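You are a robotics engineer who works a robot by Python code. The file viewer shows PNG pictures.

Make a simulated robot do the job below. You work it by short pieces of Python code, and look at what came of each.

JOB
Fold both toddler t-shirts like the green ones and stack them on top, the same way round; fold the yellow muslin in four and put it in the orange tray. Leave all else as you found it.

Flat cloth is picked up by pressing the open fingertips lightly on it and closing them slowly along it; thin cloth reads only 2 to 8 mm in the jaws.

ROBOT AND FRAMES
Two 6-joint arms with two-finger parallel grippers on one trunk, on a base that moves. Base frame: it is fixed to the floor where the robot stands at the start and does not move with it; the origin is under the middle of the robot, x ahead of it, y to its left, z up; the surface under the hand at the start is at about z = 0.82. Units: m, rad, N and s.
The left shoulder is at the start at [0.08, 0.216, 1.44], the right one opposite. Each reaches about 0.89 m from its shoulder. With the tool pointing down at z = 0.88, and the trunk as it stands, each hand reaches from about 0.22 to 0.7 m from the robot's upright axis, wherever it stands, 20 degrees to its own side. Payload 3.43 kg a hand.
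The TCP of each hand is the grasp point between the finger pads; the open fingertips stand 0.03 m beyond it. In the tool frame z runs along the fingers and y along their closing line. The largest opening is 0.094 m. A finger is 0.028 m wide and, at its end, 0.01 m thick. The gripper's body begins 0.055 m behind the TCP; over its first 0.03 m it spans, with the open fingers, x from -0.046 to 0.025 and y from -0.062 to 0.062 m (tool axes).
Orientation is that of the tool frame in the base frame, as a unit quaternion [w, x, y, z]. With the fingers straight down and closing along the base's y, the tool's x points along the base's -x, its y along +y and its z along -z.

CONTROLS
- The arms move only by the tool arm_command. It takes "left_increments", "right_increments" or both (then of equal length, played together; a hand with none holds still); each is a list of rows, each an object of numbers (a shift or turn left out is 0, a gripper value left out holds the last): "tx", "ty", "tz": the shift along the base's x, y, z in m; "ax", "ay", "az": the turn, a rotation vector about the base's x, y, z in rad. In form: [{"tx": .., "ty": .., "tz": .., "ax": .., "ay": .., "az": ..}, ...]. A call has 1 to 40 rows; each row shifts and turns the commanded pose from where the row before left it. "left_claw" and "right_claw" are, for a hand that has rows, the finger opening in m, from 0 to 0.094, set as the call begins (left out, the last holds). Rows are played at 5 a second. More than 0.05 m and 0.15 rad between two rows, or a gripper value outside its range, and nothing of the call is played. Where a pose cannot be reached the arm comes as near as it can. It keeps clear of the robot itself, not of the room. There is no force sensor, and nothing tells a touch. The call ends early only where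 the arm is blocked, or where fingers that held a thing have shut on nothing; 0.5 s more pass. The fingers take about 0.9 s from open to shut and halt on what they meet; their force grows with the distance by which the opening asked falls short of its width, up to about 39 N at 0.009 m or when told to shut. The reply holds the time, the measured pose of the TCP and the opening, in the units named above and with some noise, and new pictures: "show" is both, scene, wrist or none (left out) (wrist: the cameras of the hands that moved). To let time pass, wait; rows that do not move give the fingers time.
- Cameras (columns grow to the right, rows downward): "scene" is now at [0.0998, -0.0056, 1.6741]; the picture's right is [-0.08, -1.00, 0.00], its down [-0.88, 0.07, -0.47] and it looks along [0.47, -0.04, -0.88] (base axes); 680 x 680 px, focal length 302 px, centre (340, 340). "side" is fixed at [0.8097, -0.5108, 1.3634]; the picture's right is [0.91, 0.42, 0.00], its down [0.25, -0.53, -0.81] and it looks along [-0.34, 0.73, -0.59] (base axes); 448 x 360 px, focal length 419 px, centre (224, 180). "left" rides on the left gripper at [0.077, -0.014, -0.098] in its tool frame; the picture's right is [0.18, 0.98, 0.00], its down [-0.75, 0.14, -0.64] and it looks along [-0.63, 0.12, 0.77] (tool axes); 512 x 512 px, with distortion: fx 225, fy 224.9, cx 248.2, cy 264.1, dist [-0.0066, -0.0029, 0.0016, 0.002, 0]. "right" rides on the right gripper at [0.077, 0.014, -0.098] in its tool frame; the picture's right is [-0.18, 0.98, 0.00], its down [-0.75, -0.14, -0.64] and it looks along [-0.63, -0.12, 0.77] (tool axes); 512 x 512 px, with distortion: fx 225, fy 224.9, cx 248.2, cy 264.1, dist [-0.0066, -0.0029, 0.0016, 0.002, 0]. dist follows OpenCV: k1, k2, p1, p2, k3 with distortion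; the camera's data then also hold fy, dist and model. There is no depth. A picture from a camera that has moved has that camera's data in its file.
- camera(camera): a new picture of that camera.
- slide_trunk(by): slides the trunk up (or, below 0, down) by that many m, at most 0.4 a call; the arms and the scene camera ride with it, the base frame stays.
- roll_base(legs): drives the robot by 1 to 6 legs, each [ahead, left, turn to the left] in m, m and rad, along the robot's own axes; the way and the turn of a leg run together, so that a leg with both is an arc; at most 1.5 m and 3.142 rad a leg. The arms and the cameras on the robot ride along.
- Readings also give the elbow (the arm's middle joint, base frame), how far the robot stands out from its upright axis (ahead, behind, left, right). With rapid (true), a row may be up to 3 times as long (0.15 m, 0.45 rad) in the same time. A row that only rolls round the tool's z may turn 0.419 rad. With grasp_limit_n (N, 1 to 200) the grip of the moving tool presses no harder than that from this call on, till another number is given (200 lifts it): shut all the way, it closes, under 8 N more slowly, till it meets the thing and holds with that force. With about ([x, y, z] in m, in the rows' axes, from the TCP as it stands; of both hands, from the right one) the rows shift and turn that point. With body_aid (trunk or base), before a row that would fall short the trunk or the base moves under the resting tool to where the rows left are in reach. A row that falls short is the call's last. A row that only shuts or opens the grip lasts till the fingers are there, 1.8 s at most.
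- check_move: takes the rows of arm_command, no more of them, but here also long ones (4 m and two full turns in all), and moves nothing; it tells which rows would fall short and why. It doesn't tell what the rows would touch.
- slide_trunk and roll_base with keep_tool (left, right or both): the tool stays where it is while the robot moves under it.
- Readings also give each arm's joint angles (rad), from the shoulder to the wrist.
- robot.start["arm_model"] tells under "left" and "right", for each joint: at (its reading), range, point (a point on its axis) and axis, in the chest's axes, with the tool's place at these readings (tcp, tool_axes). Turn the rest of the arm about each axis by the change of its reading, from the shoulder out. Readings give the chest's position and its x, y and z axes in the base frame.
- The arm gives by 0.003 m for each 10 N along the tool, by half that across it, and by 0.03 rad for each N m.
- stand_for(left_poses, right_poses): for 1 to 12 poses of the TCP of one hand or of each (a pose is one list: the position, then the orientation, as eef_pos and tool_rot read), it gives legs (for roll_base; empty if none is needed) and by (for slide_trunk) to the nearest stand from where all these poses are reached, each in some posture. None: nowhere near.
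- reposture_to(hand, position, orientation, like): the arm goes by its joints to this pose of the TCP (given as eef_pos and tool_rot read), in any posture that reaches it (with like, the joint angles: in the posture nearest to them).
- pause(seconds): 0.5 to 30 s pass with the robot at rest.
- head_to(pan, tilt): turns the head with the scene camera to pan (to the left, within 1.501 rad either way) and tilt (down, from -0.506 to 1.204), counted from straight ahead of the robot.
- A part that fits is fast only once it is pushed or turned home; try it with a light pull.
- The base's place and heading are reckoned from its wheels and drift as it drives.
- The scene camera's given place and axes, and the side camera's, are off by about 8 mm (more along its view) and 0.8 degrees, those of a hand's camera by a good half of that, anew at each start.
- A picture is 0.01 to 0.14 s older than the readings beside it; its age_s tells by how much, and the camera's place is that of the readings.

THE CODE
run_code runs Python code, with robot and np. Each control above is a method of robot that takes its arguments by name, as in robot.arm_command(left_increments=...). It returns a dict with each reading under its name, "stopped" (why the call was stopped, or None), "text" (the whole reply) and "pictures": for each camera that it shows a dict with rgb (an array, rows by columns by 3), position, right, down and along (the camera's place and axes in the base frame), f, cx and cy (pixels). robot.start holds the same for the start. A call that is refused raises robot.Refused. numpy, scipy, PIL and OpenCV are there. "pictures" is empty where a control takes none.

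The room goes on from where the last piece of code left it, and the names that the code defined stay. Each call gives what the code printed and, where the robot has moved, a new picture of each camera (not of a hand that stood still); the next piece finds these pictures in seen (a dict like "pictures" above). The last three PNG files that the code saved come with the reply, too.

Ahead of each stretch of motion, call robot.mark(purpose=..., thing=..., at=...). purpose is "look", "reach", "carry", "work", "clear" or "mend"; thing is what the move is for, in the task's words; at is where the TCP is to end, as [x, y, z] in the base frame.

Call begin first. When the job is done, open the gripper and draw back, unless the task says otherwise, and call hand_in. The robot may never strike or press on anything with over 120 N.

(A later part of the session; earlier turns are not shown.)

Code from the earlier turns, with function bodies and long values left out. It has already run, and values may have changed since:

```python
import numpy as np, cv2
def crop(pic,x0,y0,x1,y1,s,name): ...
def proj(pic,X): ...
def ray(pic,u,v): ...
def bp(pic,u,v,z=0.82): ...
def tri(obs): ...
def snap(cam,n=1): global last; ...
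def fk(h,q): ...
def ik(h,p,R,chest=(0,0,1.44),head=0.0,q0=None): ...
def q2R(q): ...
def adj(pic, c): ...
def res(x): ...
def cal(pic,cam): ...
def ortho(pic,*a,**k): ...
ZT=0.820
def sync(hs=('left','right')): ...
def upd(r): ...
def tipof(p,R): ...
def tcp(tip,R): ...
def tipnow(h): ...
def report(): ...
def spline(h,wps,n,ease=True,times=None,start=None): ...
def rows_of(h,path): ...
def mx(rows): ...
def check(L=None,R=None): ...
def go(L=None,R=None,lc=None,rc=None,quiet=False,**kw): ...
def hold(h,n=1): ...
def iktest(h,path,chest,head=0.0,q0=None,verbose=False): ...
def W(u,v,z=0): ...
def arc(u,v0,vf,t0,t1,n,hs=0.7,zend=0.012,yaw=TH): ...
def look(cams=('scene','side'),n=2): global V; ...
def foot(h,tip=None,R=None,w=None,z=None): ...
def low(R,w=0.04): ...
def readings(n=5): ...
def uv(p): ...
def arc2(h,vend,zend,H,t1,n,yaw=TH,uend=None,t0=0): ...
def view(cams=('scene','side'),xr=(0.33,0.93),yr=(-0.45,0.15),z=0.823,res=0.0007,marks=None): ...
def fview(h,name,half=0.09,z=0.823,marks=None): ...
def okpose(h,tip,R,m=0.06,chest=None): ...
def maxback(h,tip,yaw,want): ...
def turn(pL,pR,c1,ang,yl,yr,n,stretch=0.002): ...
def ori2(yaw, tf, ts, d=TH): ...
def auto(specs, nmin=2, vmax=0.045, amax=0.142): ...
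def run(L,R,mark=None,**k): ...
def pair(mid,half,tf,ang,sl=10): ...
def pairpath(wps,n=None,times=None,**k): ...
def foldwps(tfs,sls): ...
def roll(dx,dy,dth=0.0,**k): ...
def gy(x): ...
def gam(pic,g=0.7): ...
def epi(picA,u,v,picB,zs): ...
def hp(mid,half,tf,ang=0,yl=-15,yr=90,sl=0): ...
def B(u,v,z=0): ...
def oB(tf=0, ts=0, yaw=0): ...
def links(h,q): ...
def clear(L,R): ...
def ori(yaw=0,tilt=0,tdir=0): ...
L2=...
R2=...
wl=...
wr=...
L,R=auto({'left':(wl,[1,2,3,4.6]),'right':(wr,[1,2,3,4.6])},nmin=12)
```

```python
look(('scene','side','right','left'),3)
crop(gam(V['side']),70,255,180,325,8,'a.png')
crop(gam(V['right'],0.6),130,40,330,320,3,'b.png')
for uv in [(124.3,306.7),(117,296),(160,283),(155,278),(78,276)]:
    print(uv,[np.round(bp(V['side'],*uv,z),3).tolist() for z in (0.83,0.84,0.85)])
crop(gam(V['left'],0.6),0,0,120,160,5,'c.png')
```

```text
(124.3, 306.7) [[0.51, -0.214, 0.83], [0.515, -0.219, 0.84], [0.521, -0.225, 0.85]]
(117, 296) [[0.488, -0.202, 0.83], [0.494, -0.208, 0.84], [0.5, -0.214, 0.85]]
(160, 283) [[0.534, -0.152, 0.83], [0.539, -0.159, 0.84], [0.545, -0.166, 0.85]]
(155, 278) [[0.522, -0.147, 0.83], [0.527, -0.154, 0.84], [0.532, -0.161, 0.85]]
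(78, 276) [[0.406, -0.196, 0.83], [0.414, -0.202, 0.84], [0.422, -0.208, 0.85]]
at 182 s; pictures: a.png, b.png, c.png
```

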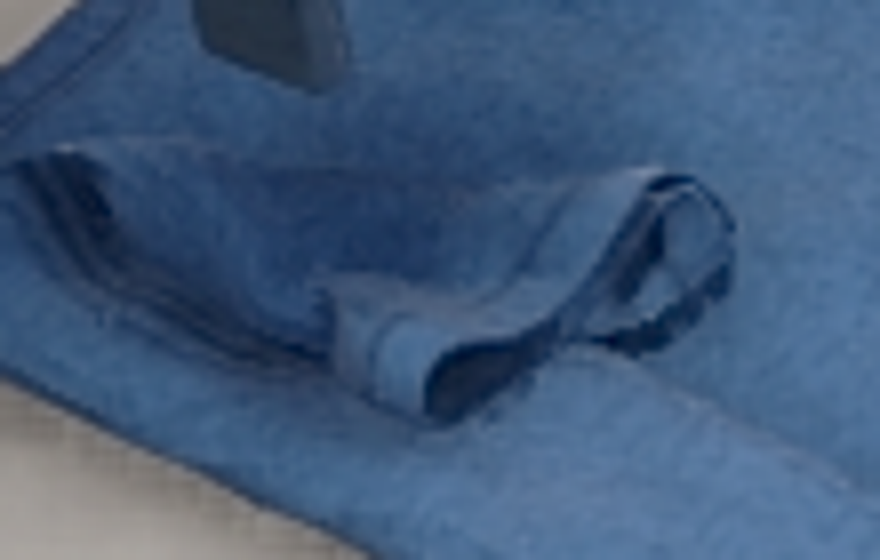

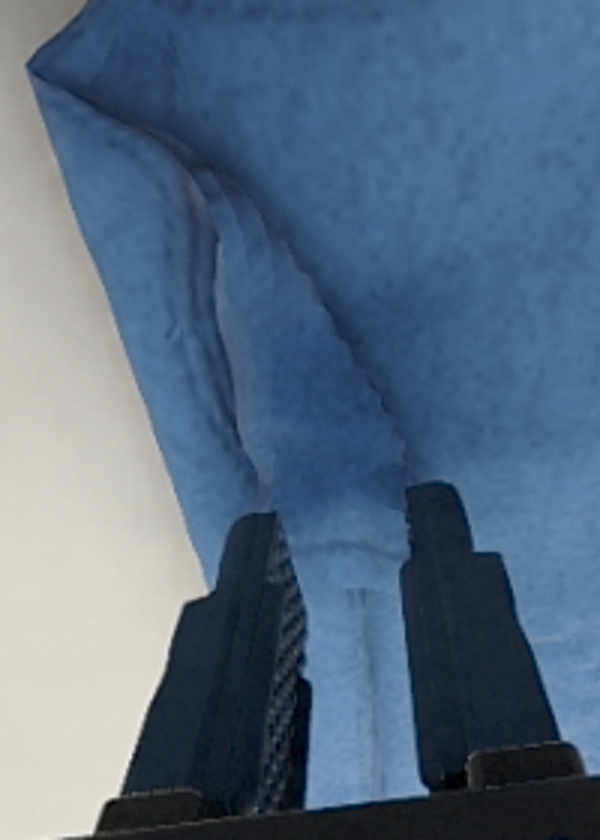

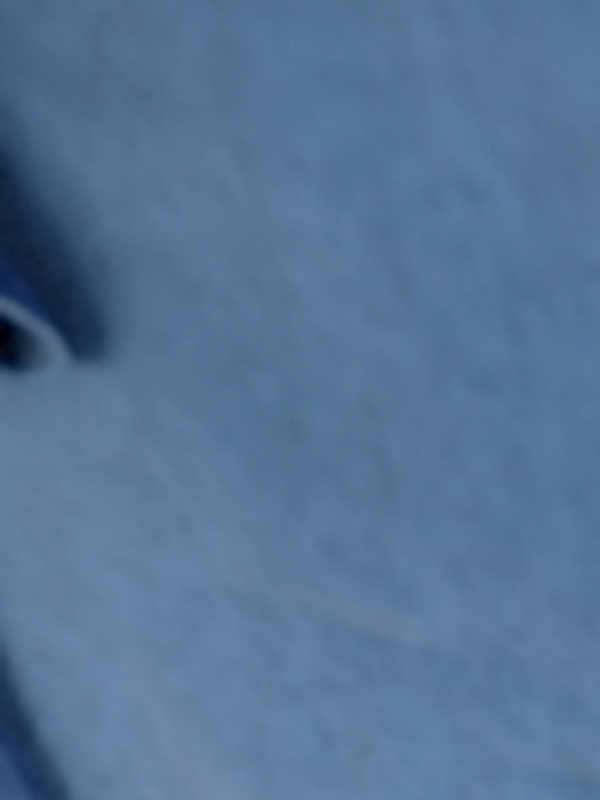

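```python
g=np.array([0.496,-0.205,0.833])
wr=[(g+[-0.003,0.003,0.03],oB(0,0)),(g,oB(0,0))]
wl=[(np.array([0.52,0.085,0.885]),oB(0,0))]
L,R=auto({'left':(wl,None),'right':(wr,None)},nmin=5)
print(clear(L,R))
r=run(L,R,('reach','blue t-shirt, right sleeve','right'),lc=0.034,rc=0.034)
fview('right','a.png',z=0.838); look(('side',)); crop(gam(V['side']),70,235,180,325,8,'b.png')
```

```text
[0.073 0.09  0.11  0.126 0.138]
{'left_increments': (np.float64(0.022), np.float64(0.035)), 'right_increments': (np.float64(0.019), np.float64(0.0))}
every row is in reach
left tip [0.5192 0.0854 0.8848] err mm [-1.   0.4 -0.2] rot err 0.006 w 0.0342 q [0.003, -0.157, 0.0, 1.981, 0.0, -1.819, -0.009]
right tip [ 0.4955 -0.205   0.8337] err mm [-0.4  0.1  0.7] rot err 0.005 w 0.0346 q [-0.48, -0.133, 0.0, 1.798, 0.0, -1.67, 0.483]
t 183.6 stopped None chest [0.1423, -0.1331, 1.4395] base [0.1378, -0.1355, 0.006]
at 184 s; pictures: scene, right, left, side, a.png, b.png
```

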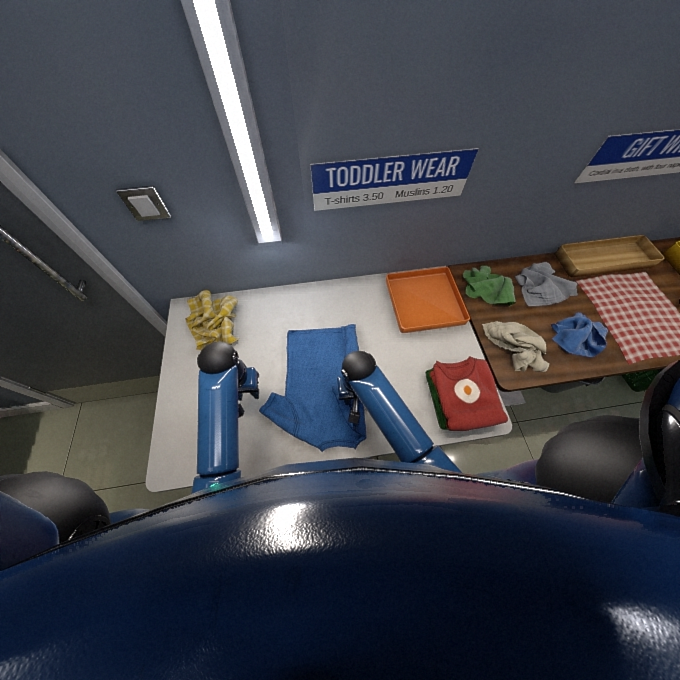

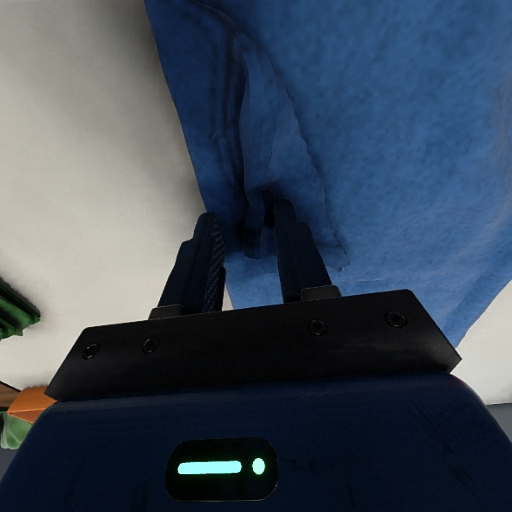

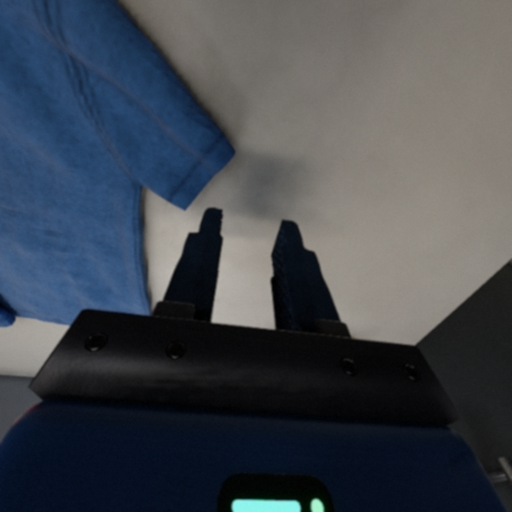

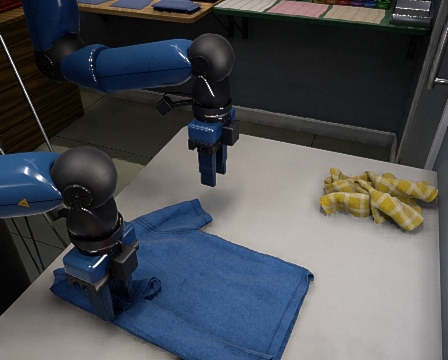

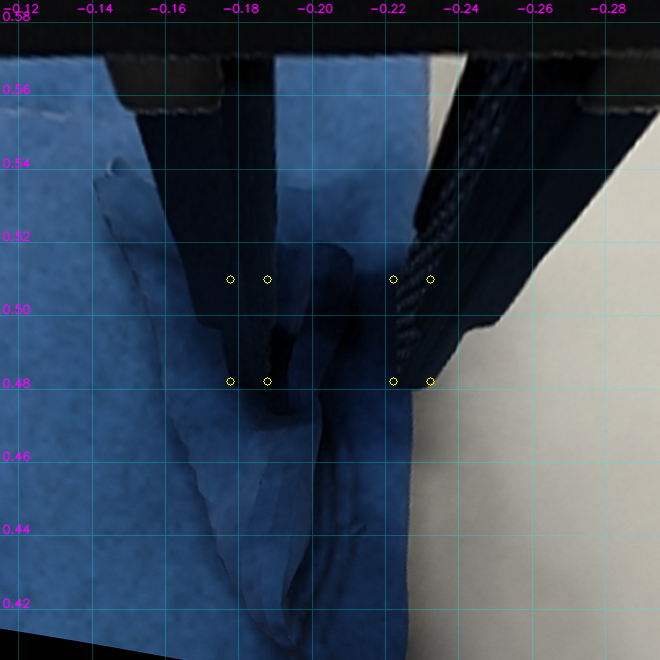

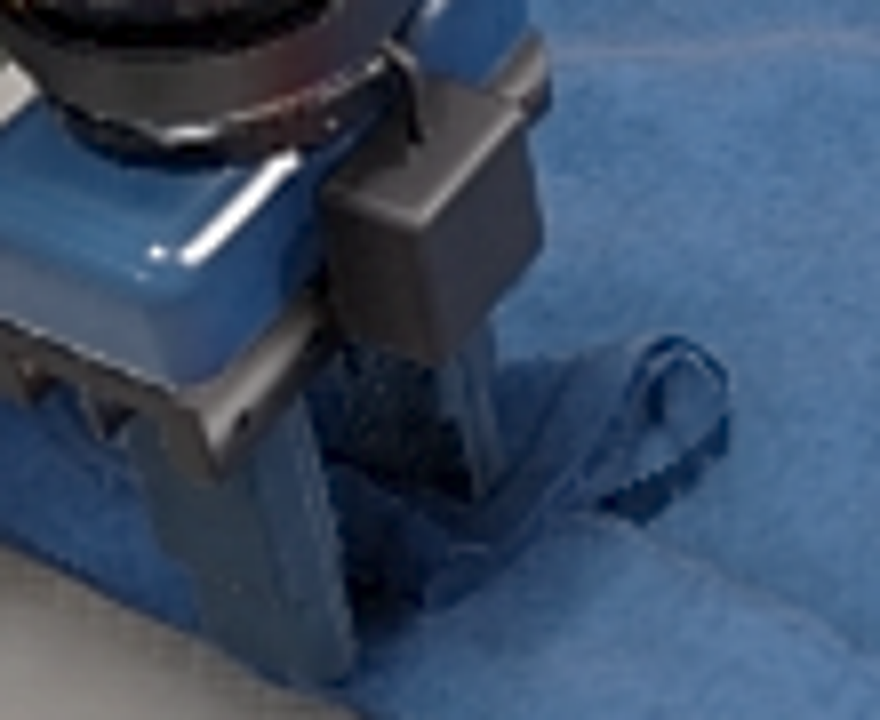

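```python
R=spline('right',[(np.array([0.496,-0.191,0.8335]),oB(0,0))],5,ease=False)
r=run(None,R,None,rc=0.0)
R=spline('right',[(np.array([0.494,-0.183,0.852]),oB(0,-5))],2,ease=False)
r=run(None,R,('work','blue t-shirt, lay right sleeve inward'))
fview('right','a.png',z=0.838); look(('side',)); crop(gam(V['side']),70,235,180,325,8,'b.png')
```

```text
{'right_increments': (np.float64(0.003), np.float64(0.0))}
every row is in reach
left tip [0.5195 0.0852 0.8848] err mm [-0.7  0.1 -0.2] rot err 0.006 w 0.0342 q [0.002, -0.155, 0.0, 1.981, -0.002, -1.82, -0.007]
right tip [ 0.4953 -0.1906  0.8341] err mm [-0.6  0.5  0.6] rot err 0.006 w 0.0027 q [-0.522, -0.113, 0.0, 1.78, -0.002, -1.674, 0.525]
t 185.0 stopped None chest [0.1423, -0.1331, 1.4395] base [0.1378, -0.1355, 0.006]
{'right_increments': (np.float64(0.011), np.float64(0.044))}
every row is in reach
left tip [0.5197 0.0854 0.8846] err mm [-0.5  0.3 -0.4] rot err 0.006 w 0.0342 q [0.002, -0.155, 0.0, 1.981, -0.002, -1.82, -0.007]
right tip [ 0.4938 -0.1824  0.8525] err mm [-0.1  0.6  0.5] rot err 0.004 w 0.0027 q [-0.597, -0.077, 0.0, 1.799, -0.072, -1.773, 0.588]
t 185.7 stopped None chest [0.1426, -0.1326, 1.4395] base [0.1378, -0.1355, 0.006]
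at 186 s; pictures: scene, right, side, a.png, b.png
```

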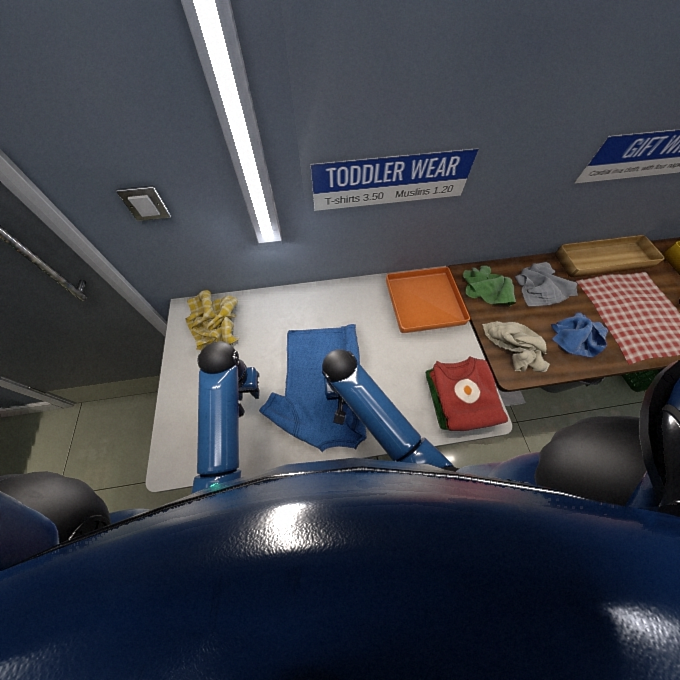

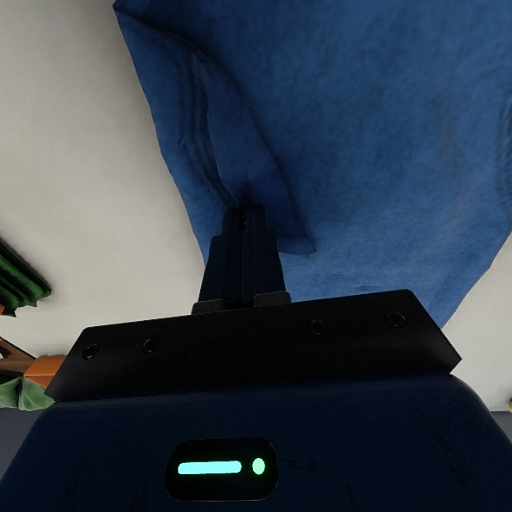

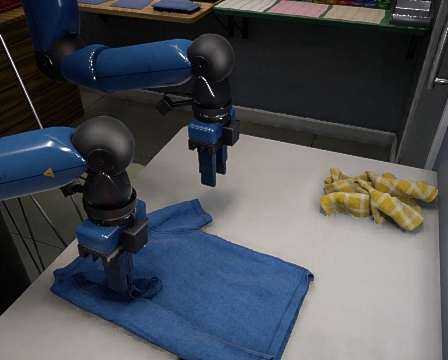

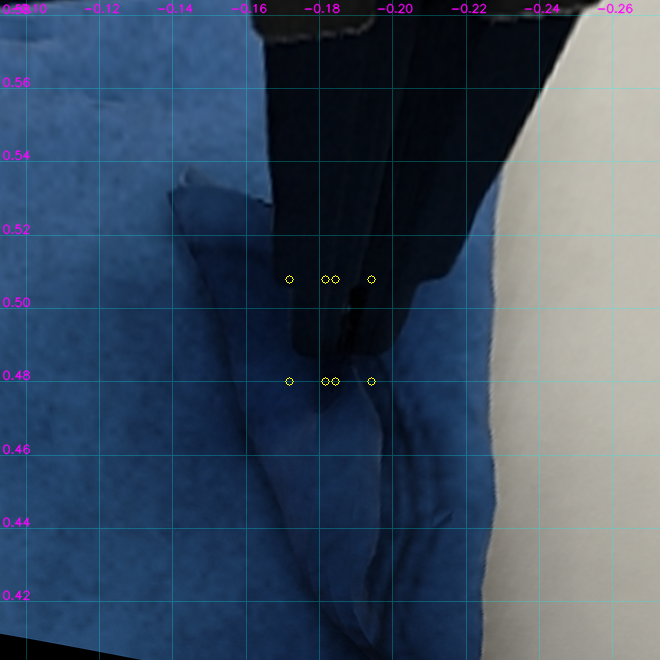

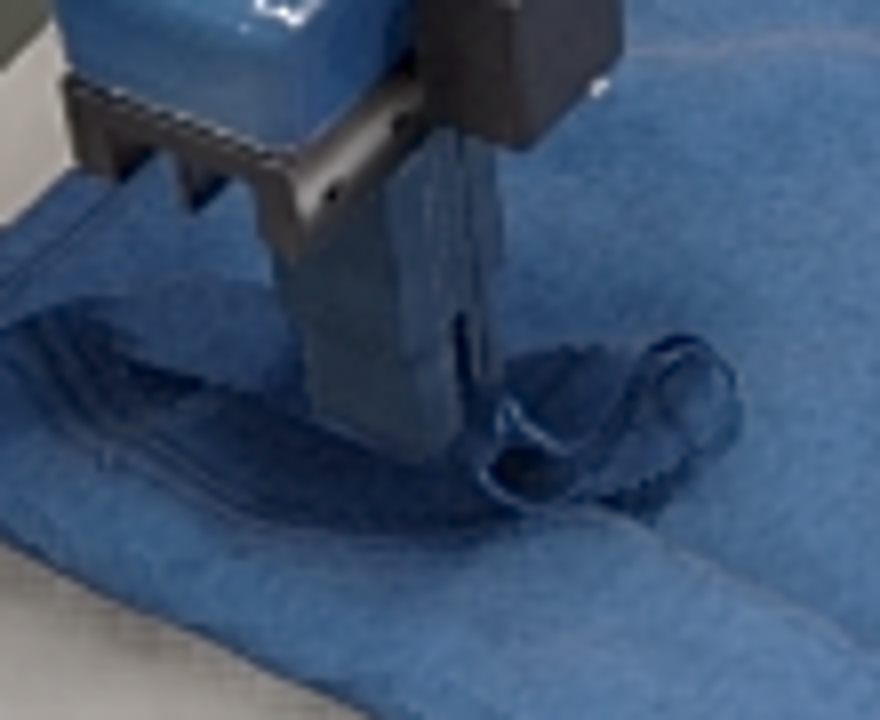

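```python
wr=[(np.array([0.488,-0.165,0.872]),oB(0,-14)),(np.array([0.48,-0.138,0.868]),oB(0,-26)),(np.array([0.475,-0.118,0.846]),oB(0,-32))]
L,R=auto({'right':(wr,None)},nmin=6)
print(clear(None,R))
r=run(None,R,('work','blue t-shirt, lay right sleeve inward'))
fview('right','a.png',z=0.833,half=0.11); look(('side',)); crop(gam(V['side']),40,205,220,345,5,'b.png')
```

```text
[ 0.092  0.074  0.055  0.031  0.009 -0.011]
{'right_increments': (np.float64(0.018), np.float64(0.106))}
every row is in reach
left tip [0.5198 0.0854 0.8847] err mm [-0.4  0.3 -0.3] rot err 0.006 w 0.0342 q [0.002, -0.155, 0.0, 1.981, -0.002, -1.82, -0.007]
right tip [ 0.474  -0.1172  0.847 ] err mm [-1.   0.7  1.1] rot err 0.005 w 0.0027 q [-0.951, 0.229, 0.0, 1.307, -0.337, -1.983, 0.888]
t 187.4 stopped None chest [0.1426, -0.1327, 1.4395] base [0.1378, -0.1355, 0.006]
at 188 s; pictures: scene, right, side, a.png, b.png
```

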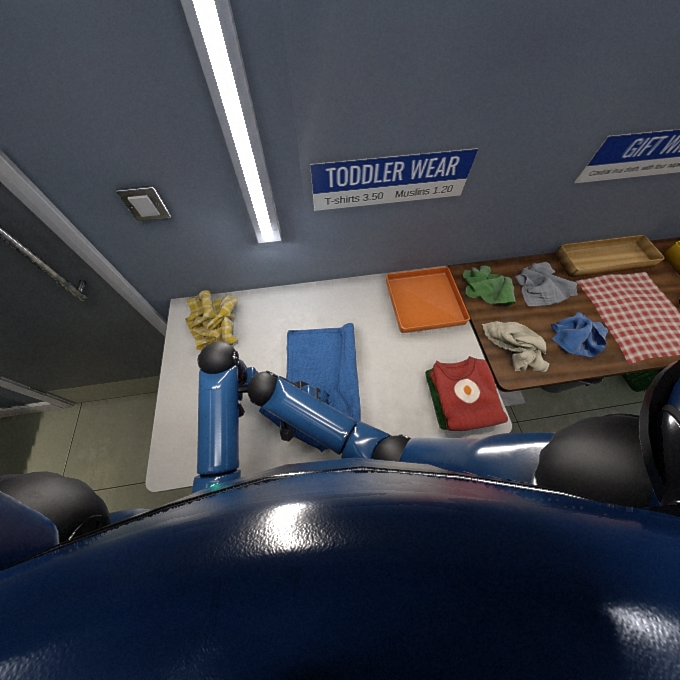

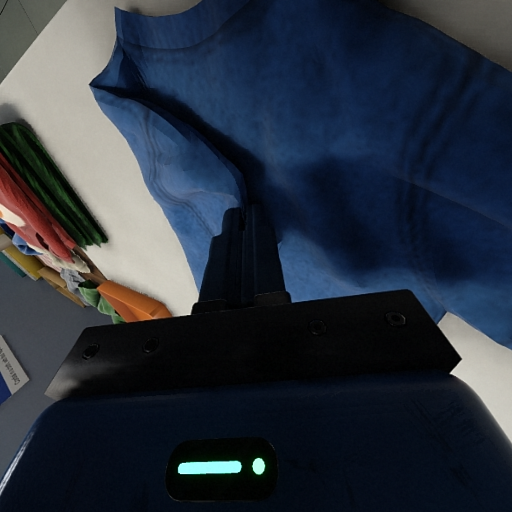

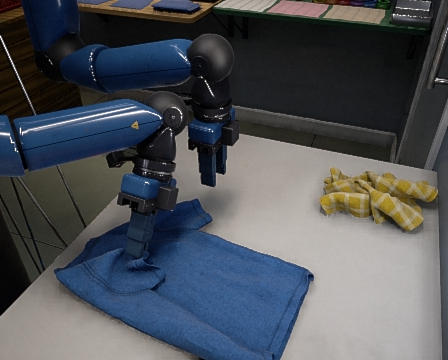

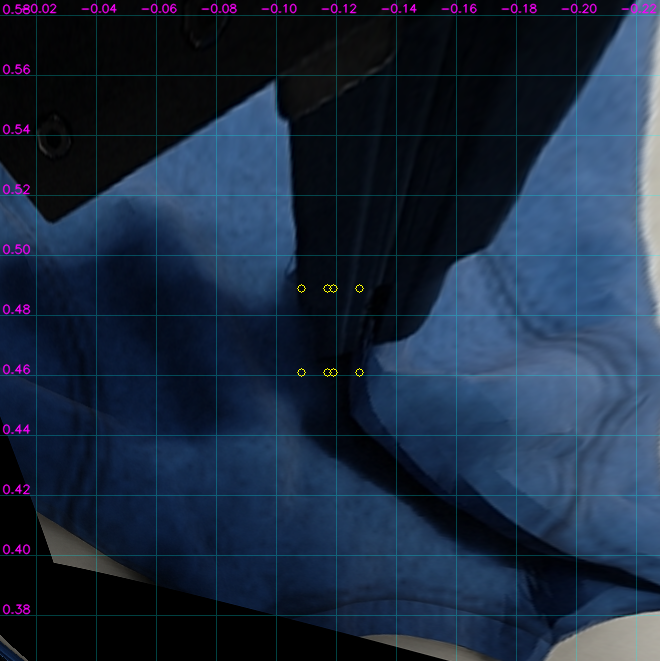

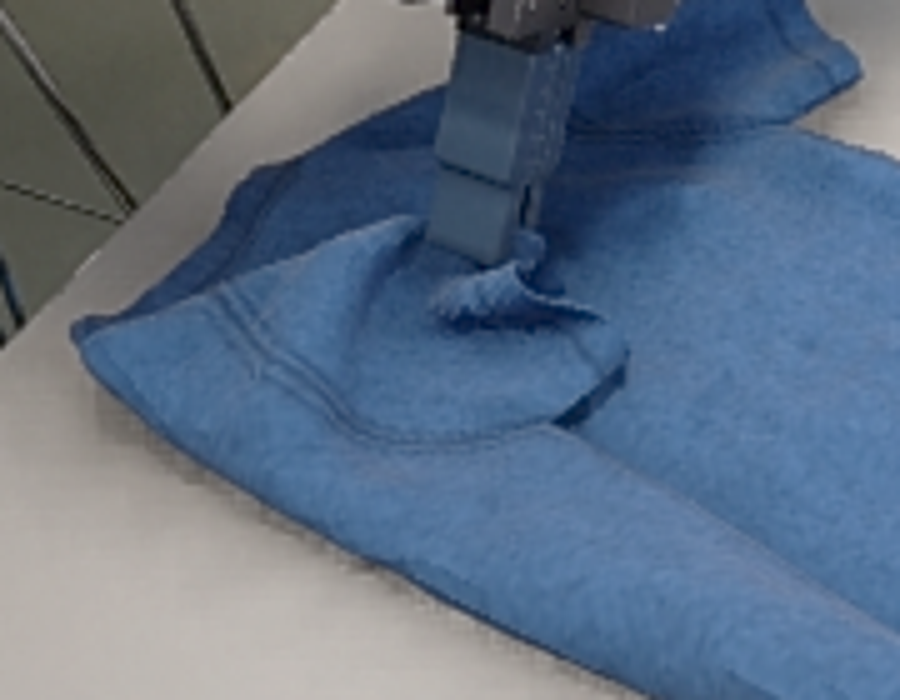

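```python
wr=[(np.array([0.476,-0.098,0.841]),oB(0,-20)),(np.array([0.482,-0.078,0.843]),oB(3,-6)),(np.array([0.53,-0.06,0.875]),oB(8,0)),(np.array([0.66,-0.045,0.87]),oB(16,0)),(np.array([0.722,-0.04,0.85]),oB(19,0))]
wl=[(np.array([0.52,0.087,0.885]),oB(0,0)),(np.array([0.495,0.055,0.85]),oB(0,0))]
L,R=auto({'left':(wl,[3.6,6]),'right':(wr,[1,2,3,4.8,6])},nmin=12)
c=clear(L,R); print(len(L),c)
assert c[1:].min()>-0.005
r=run(L,R,('clear','blue t-shirt','right'),lc=0.032,rc=0.026)
view(xr=(0.33,0.83),yr=(-0.35,0.15))
fview('right','b.png'); fview('left','c.png')
```

```text
13 [-0.004  0.005  0.018  0.02   0.015 -0.007 -0.014 -0.002  0.015  0.018
  0.031  0.045  0.058]
Traceback (most recent call last):
  File "code89", line 5, in <module>
    assert c[1:].min()>-0.005
           ^^^^^^^^^^^^^^^^^^
AssertionError
at 188 s; pictures: none, as the robot has not moved
```

```python
wr=[(np.array([0.476,-0.098,0.841]),oB(0,-19)),(np.array([0.482,-0.08,0.843]),oB(2,-4)),(np.array([0.52,-0.085,0.875]),oB(5,5)),(np.array([0.65,-0.08,0.87]),oB(14,3)),(np.array([0.722,-0.04,0.85]),oB(19,0))]
wl=[(np.array([0.515,0.095,0.882]),oB(0,-3)),(np.array([0.495,0.055,0.85]),oB(0,0))]
L,R=auto({'left':(wl,[3.6,6]),'right':(wr,[1,2,3,4.8,6])},nmin=12)
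c=clear(L,R); print(len(L),c)
assert c[1:].min()>0.004
r=run(L,R,('clear','blue t-shirt','right'),lc=0.032,rc=0.026)
view(xr=(0.33,0.83),yr=(-0.35,0.15))
fview('right','b.png'); fview('left','c.png')
```

```text
13 [-0.002  0.01   0.025  0.027  0.029  0.03   0.034  0.04   0.054  0.059
  0.053  0.052  0.058]
{'left_increments': (np.float64(0.013), np.float64(0.012)), 'right_increments': (np.float64(0.042), np.float64(0.131))}
every row is in reach
left tip [0.4945 0.055  0.8503] err mm [-0.6  0.   0.3] rot err 0.004 w 0.0312 q [-0.106, -0.227, 0.0, 1.937, 0.0, -1.705, 0.101]
right tip [ 0.7217 -0.0401  0.8508] err mm [-0.1 -0.1  0.8] rot err 0.006 w 0.0266 q [-0.625, 0.517, 0.0, 0.951, -0.204, -1.206, 0.681]
t 191.0 stopped None chest [0.1422, -0.1333, 1.4395] base [0.1378, -0.1355, 0.006]
at 191 s; pictures: scene, right, left, side, a.png, b.png, c.png
```

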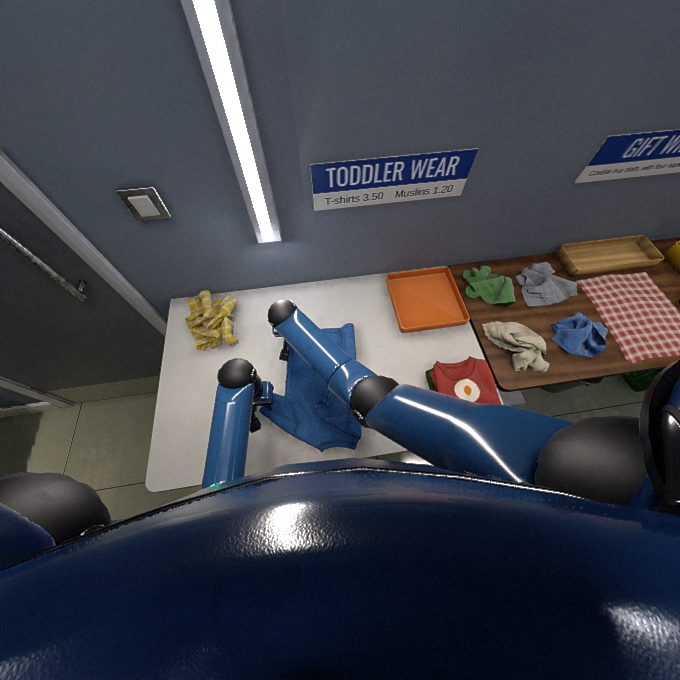

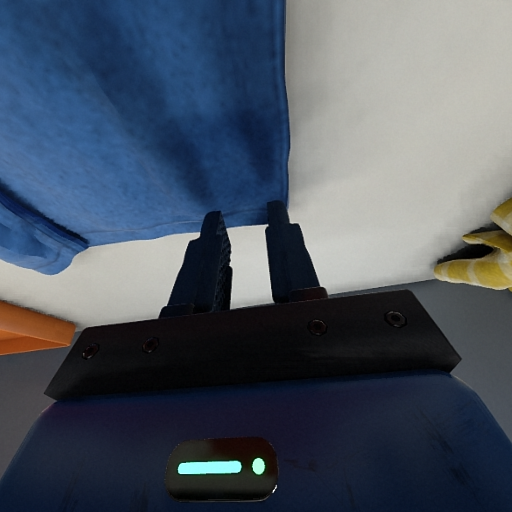

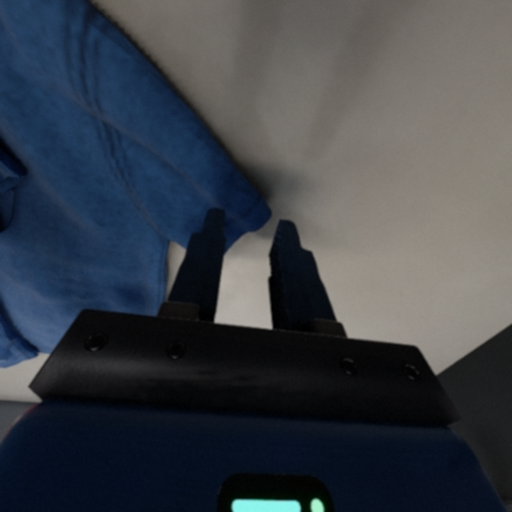

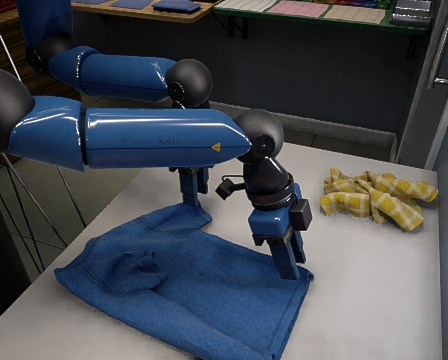

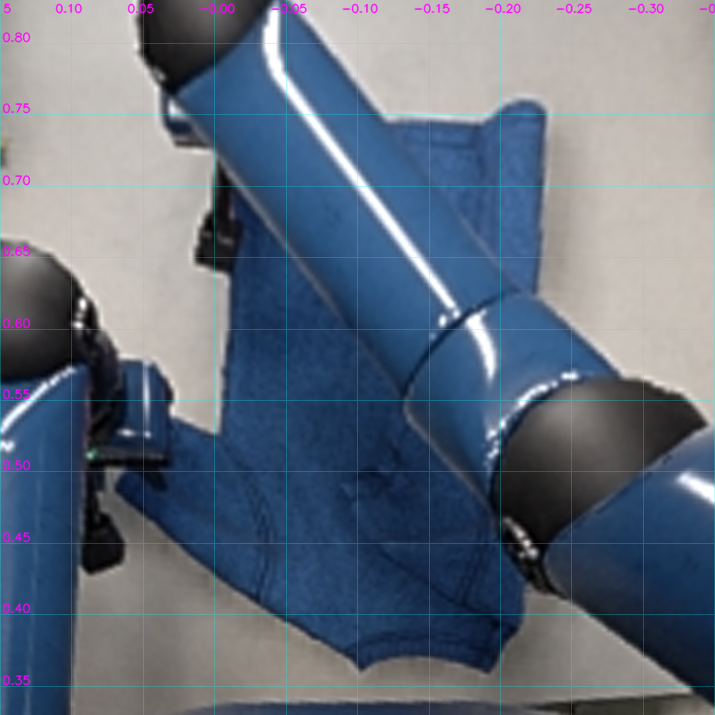

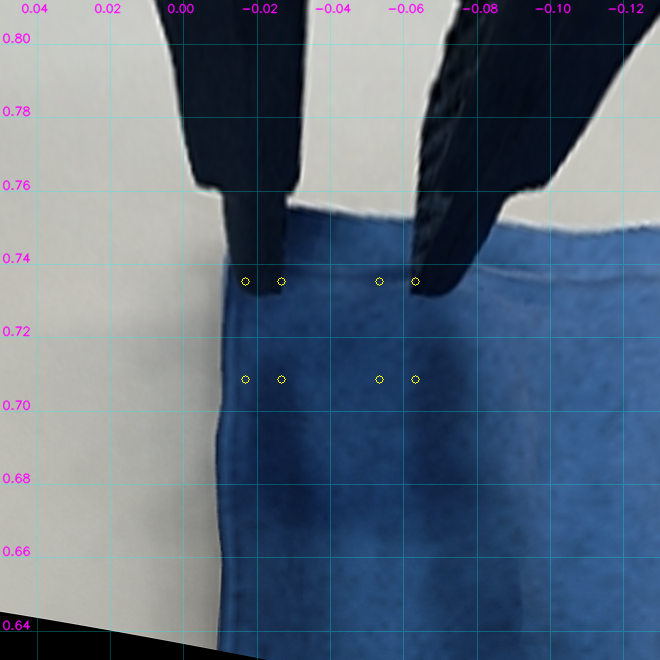

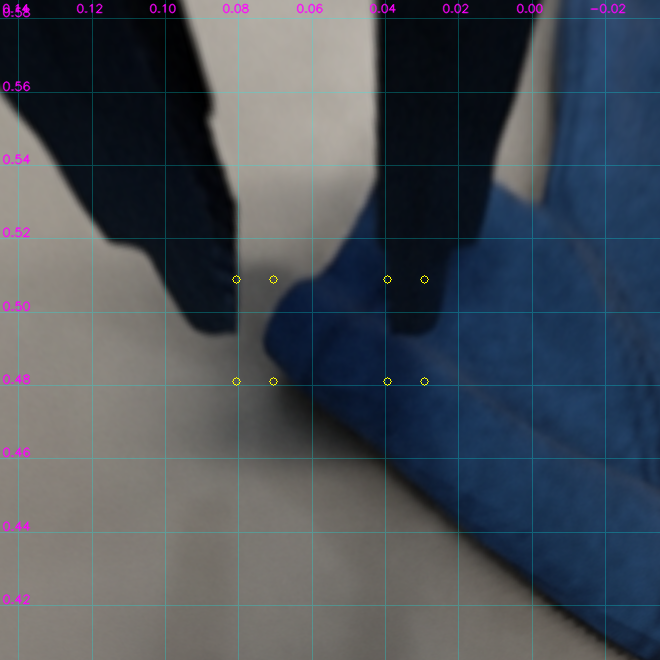

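```python
Rr=oB(22); print(low(Rr,0.03))
gR=np.array([0.7305,-0.0305,ZT+0.0007+low(Rr,0.03)]); gL=np.array([0.494,0.050,ZT+0.0007])
L0=spline('left',[(gL,oB(0))],3); R0=spline('right',[(gR+[0,0,0.008],Rr),(gR,Rr)],3)
L1=spline('left',[(gL+[0,-0.014,0],oB(0))],5,ease=False,start=L0[-1]); R1=spline('right',[(gR+[0,-0.012,0],Rr)],5,ease=False,start=R0[-1])
def arcL(lean_end,yend=-0.163):
    y0=0.036; yc=(y0+yend)/2; rad=(y0-yend)/2; w=[]
    for a,f in [(25,0.1),(55,0.3),(90,0.55),(125,0.8),(155,0.95),(180,1)]:
        aa=np.radians(a); w.append((np.array([0.494,yc+rad*np.cos(aa),0.822+0.028*a/180+0.078*np.sin(aa)]),oB(0,lean_end*f)))
    return w
def arcR(yend=-0.1025):
    y0=-0.0425; yc=(y0+yend)/2; rad=(y0-yend)/2; w=[]
    for a,f in [(25,0.1),(55,0.3),(90,0.55),(125,0.8),(155,0.95),(180,1)]:
        aa=np.radians(a); w.append((np.array([0.7305,yc+rad*np.cos(aa),0.826+0.016*a/180+0.015*np.sin(aa)]),oB(22-8*f,50*f)))
    return w
tt=[25,55,90,125,155,180]
for le in (6,12,18):
    L2=spline('left',arcL(le),13,times=tt,start=L1[-1]); R2=spline('right',arcR(),13,times=tt,start=R1[-1])
    print(le,clear(L0+L1+L2,R0+R1+R2))
```

```text
0.005244492307822768
6 [0.059 0.058 0.057 0.056 0.056 0.055 0.055 0.054 0.058 0.062 0.067 0.066
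 0.059 0.049 0.041 0.032 0.026 0.024 0.027 0.031 0.027]
12 [0.059 0.058 0.057 0.056 0.056 0.055 0.055 0.054 0.057 0.06  0.066 0.065
 0.056 0.045 0.036 0.027 0.021 0.019 0.017 0.008 0.003]
18 [ 0.059  0.058  0.057  0.056  0.056  0.055  0.055  0.054  0.056  0.059
  0.063  0.063  0.054  0.042  0.032  0.024  0.017  0.008 -0.005 -0.015
 -0.02 ]
at 191 s; pictures: none, as the robot has not moved
```

```python
L2=spline('left',arcL(10),13,times=tt,start=L1[-1]); R2=spline('right',arcR(),13,times=tt,start=R1[-1])
check(L0+L1+L2,R0+R1+R2)
r=run(L0,R0,('reach','blue t-shirt, left edge'),lc=0.032,rc=0.03)
r=run(L1,R1,None,lc=0.0,rc=0.0)
fview('left','a.png'); fview('right','b.png')
```

```text
{'left_increments': (np.float64(0.031), np.float64(0.022)), 'right_increments': (np.float64(0.012), np.float64(0.11))}
every row is in reach
{'left_increments': (np.float64(0.012), np.float64(0.0)), 'right_increments': (np.float64(0.011), np.float64(0.028))}
every row is in reach
left tip [0.4939 0.0503 0.8232] err mm [-0.3  0.4  2.5] rot err 0.006 w 0.0312 q [-0.122, -0.225, 0.0, 1.85, 0.002, -1.62, 0.117]
right tip [ 0.7292 -0.0301  0.8273] err mm [-1.3  0.3  1.3] rot err 0.006 w 0.0304 q [-0.644, 0.564, 0.0, 0.78, -0.262, -1.047, 0.75]
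t 192.1 stopped None chest [0.1416, -0.1333, 1.4397] base [0.1378, -0.1355, 0.006]
{'left_increments': (np.float64(0.003), np.float64(0.0)), 'right_increments': (np.float64(0.002), np.float64(0.0))}
every row is in reach
left tip [0.494  0.036  0.8235] err mm [-0.2 -0.   2.8] rot err 0.006 w 0.0034 q [-0.176, -0.22, 0.0, 1.847, -0.002, -1.621, 0.169]
right tip [ 0.7299 -0.0422  0.8274] err mm [-0.7  0.1  1.4] rot err 0.008 w 0.003 q [-0.625, 0.527, 0.0, 0.841, -0.253, -1.063, 0.723]
t 193.4 stopped None chest [0.1417, -0.1333, 1.4395] base [0.1378, -0.1355, 0.006]
at 193 s; pictures: scene, right, left, side, a.png, b.png
```

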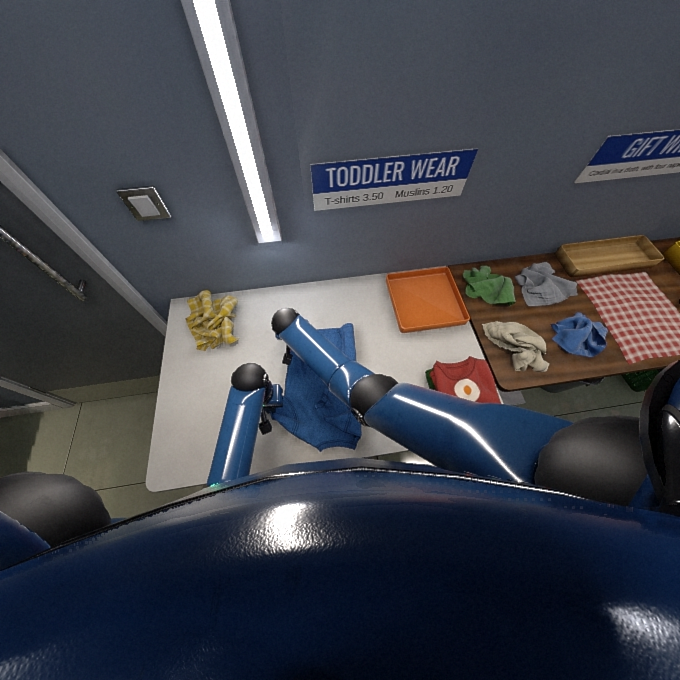

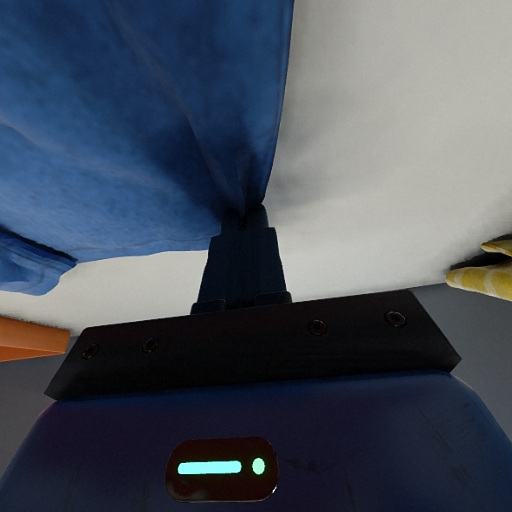

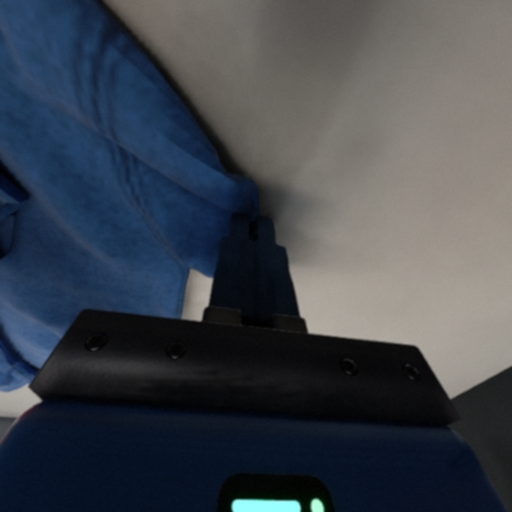

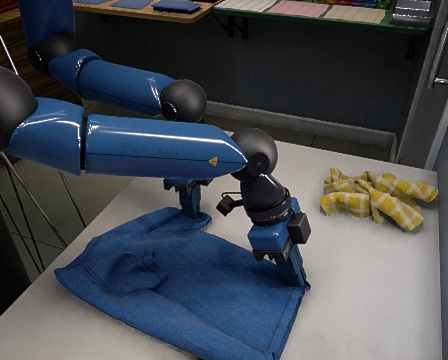

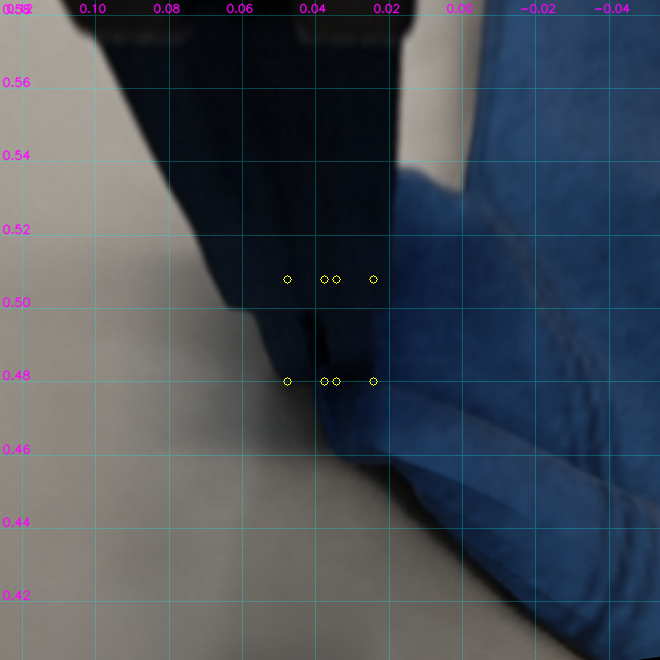

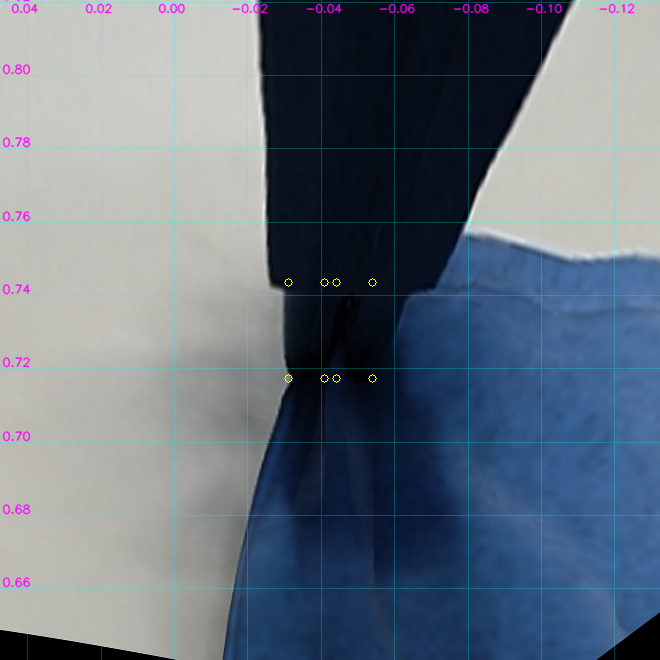

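```python
r=run(L2,R2,('work','blue t-shirt, fold left side in'))
view(xr=(0.33,0.83),yr=(-0.40,0.10))
fview('left','b.png',half=0.13,z=0.828); fview('right','c.png',half=0.12,z=0.828)
```

```text
{'left_increments': (np.float64(0.031), np.float64(0.022)), 'right_increments': (np.float64(0.012), np.float64(0.11))}
every row is in reach
left tip [ 0.494  -0.1633  0.8496] err mm [ 0.  -0.3 -0.4] rot err 0.002 w 0.003 q [-0.815, 0.108, 0.0, 1.573, -0.124, -1.805, 0.789]
right tip [ 0.7303 -0.1027  0.8421] err mm [-0.3 -0.1  0.2] rot err 0.007 w 0.003 q [-0.154, 0.349, 0.0, 0.944, 0.942, -1.025, -0.129]
t 196.3 stopped None chest [0.1427, -0.1333, 1.4395] base [0.1378, -0.1355, 0.006]
at 197 s; pictures: scene, right, left, side, a.png, b.png, c.png
```

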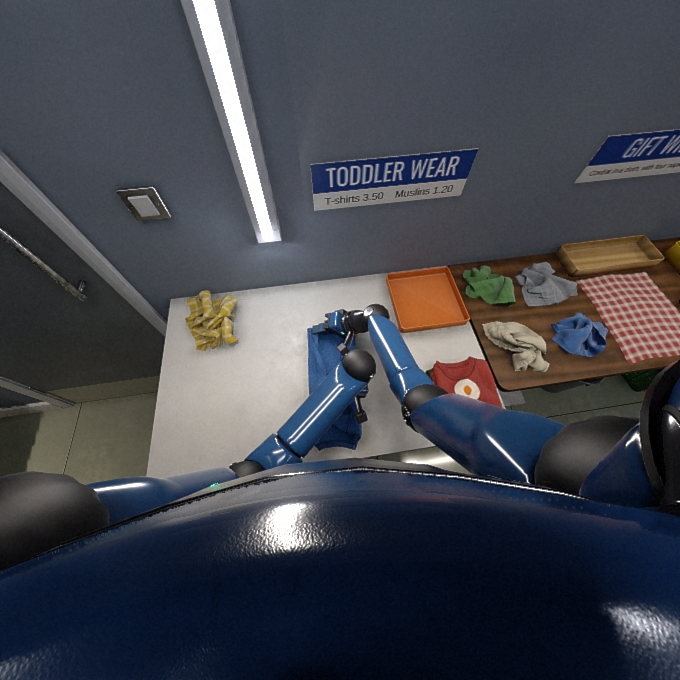

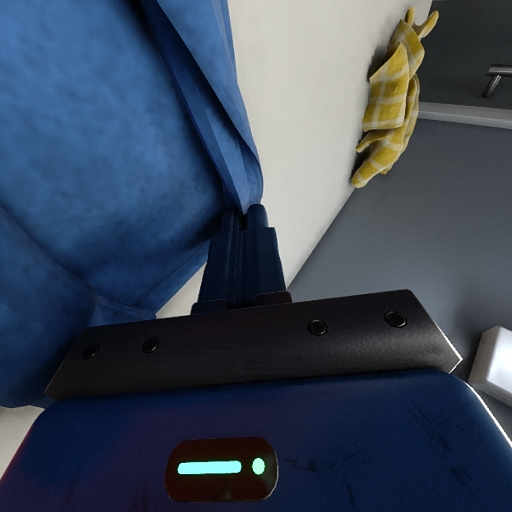

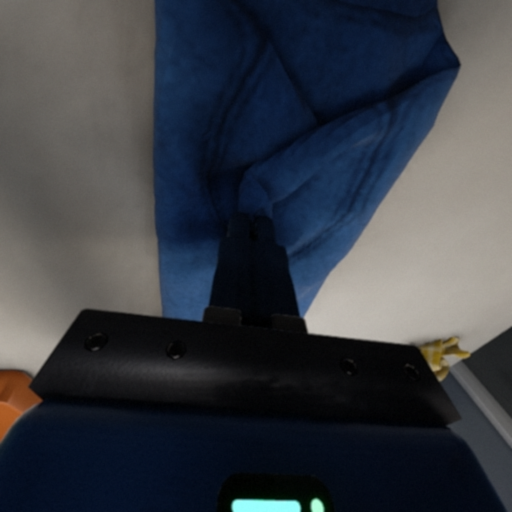

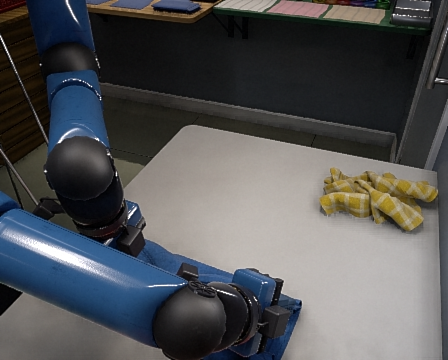

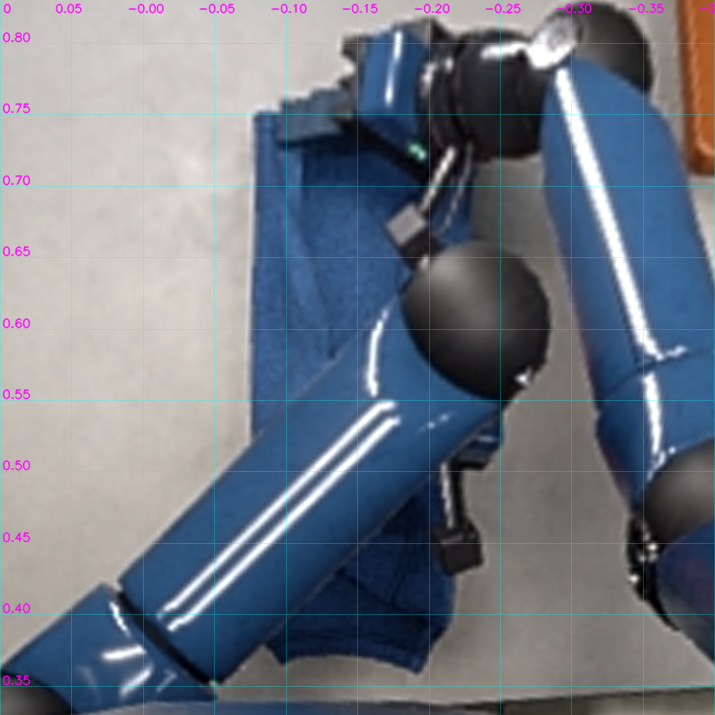

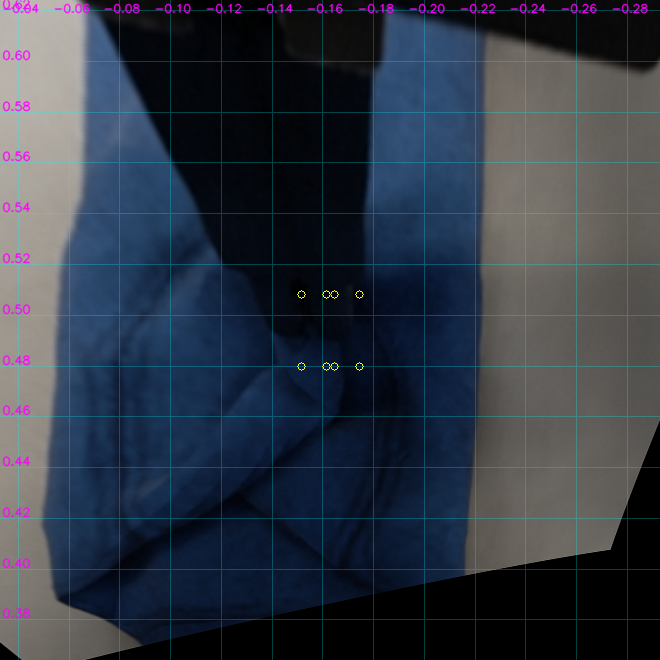

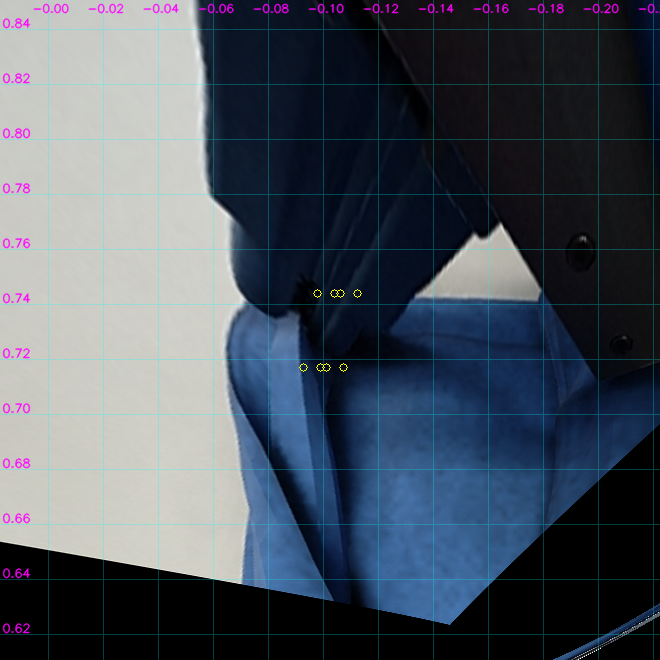

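```python
hl,hr=pair((0.722,-0.1545,0.868),0.057,0,-1.5)
wl=[(np.array([0.494,-0.183,0.848]),oB(0,5)),(np.array([0.495,-0.203,0.853]),oB(0,-2)),(np.array([0.515,-0.19,0.885]),oB(0,-6,-10)),(np.array([0.60,-0.11,0.895]),oB(2,-10,-48)),hl]
wr=[(np.array([0.7305,-0.124,0.842]),oB(14,38)),(np.array([0.73,-0.150,0.847]),oB(13,27)),(np.array([0.728,-0.178,0.87]),oB(10,20,15)),(np.array([0.725,-0.205,0.878]),oB(5,14,52)),hr]
tt2=[1,2,3,4.8,7]
L,R=auto({'left':(wl,tt2),'right':(wr,tt2)},nmin=12)
c=clear(L,R); print(len(L),c); check(L,R)
```

```text
24 [ 0.011  0.008  0.006  0.003  0.002 -0.    -0.001  0.004  0.014  0.026
  0.031  0.046  0.065  0.07   0.067  0.063  0.059  0.057  0.057  0.058
  0.06   0.063  0.067  0.07 ]
{'left_increments': (np.float64(0.028), np.float64(0.136)), 'right_increments': (np.float64(0.014), np.float64(0.137))}
every row is in reach
at 200 s; pictures: scene, side
```

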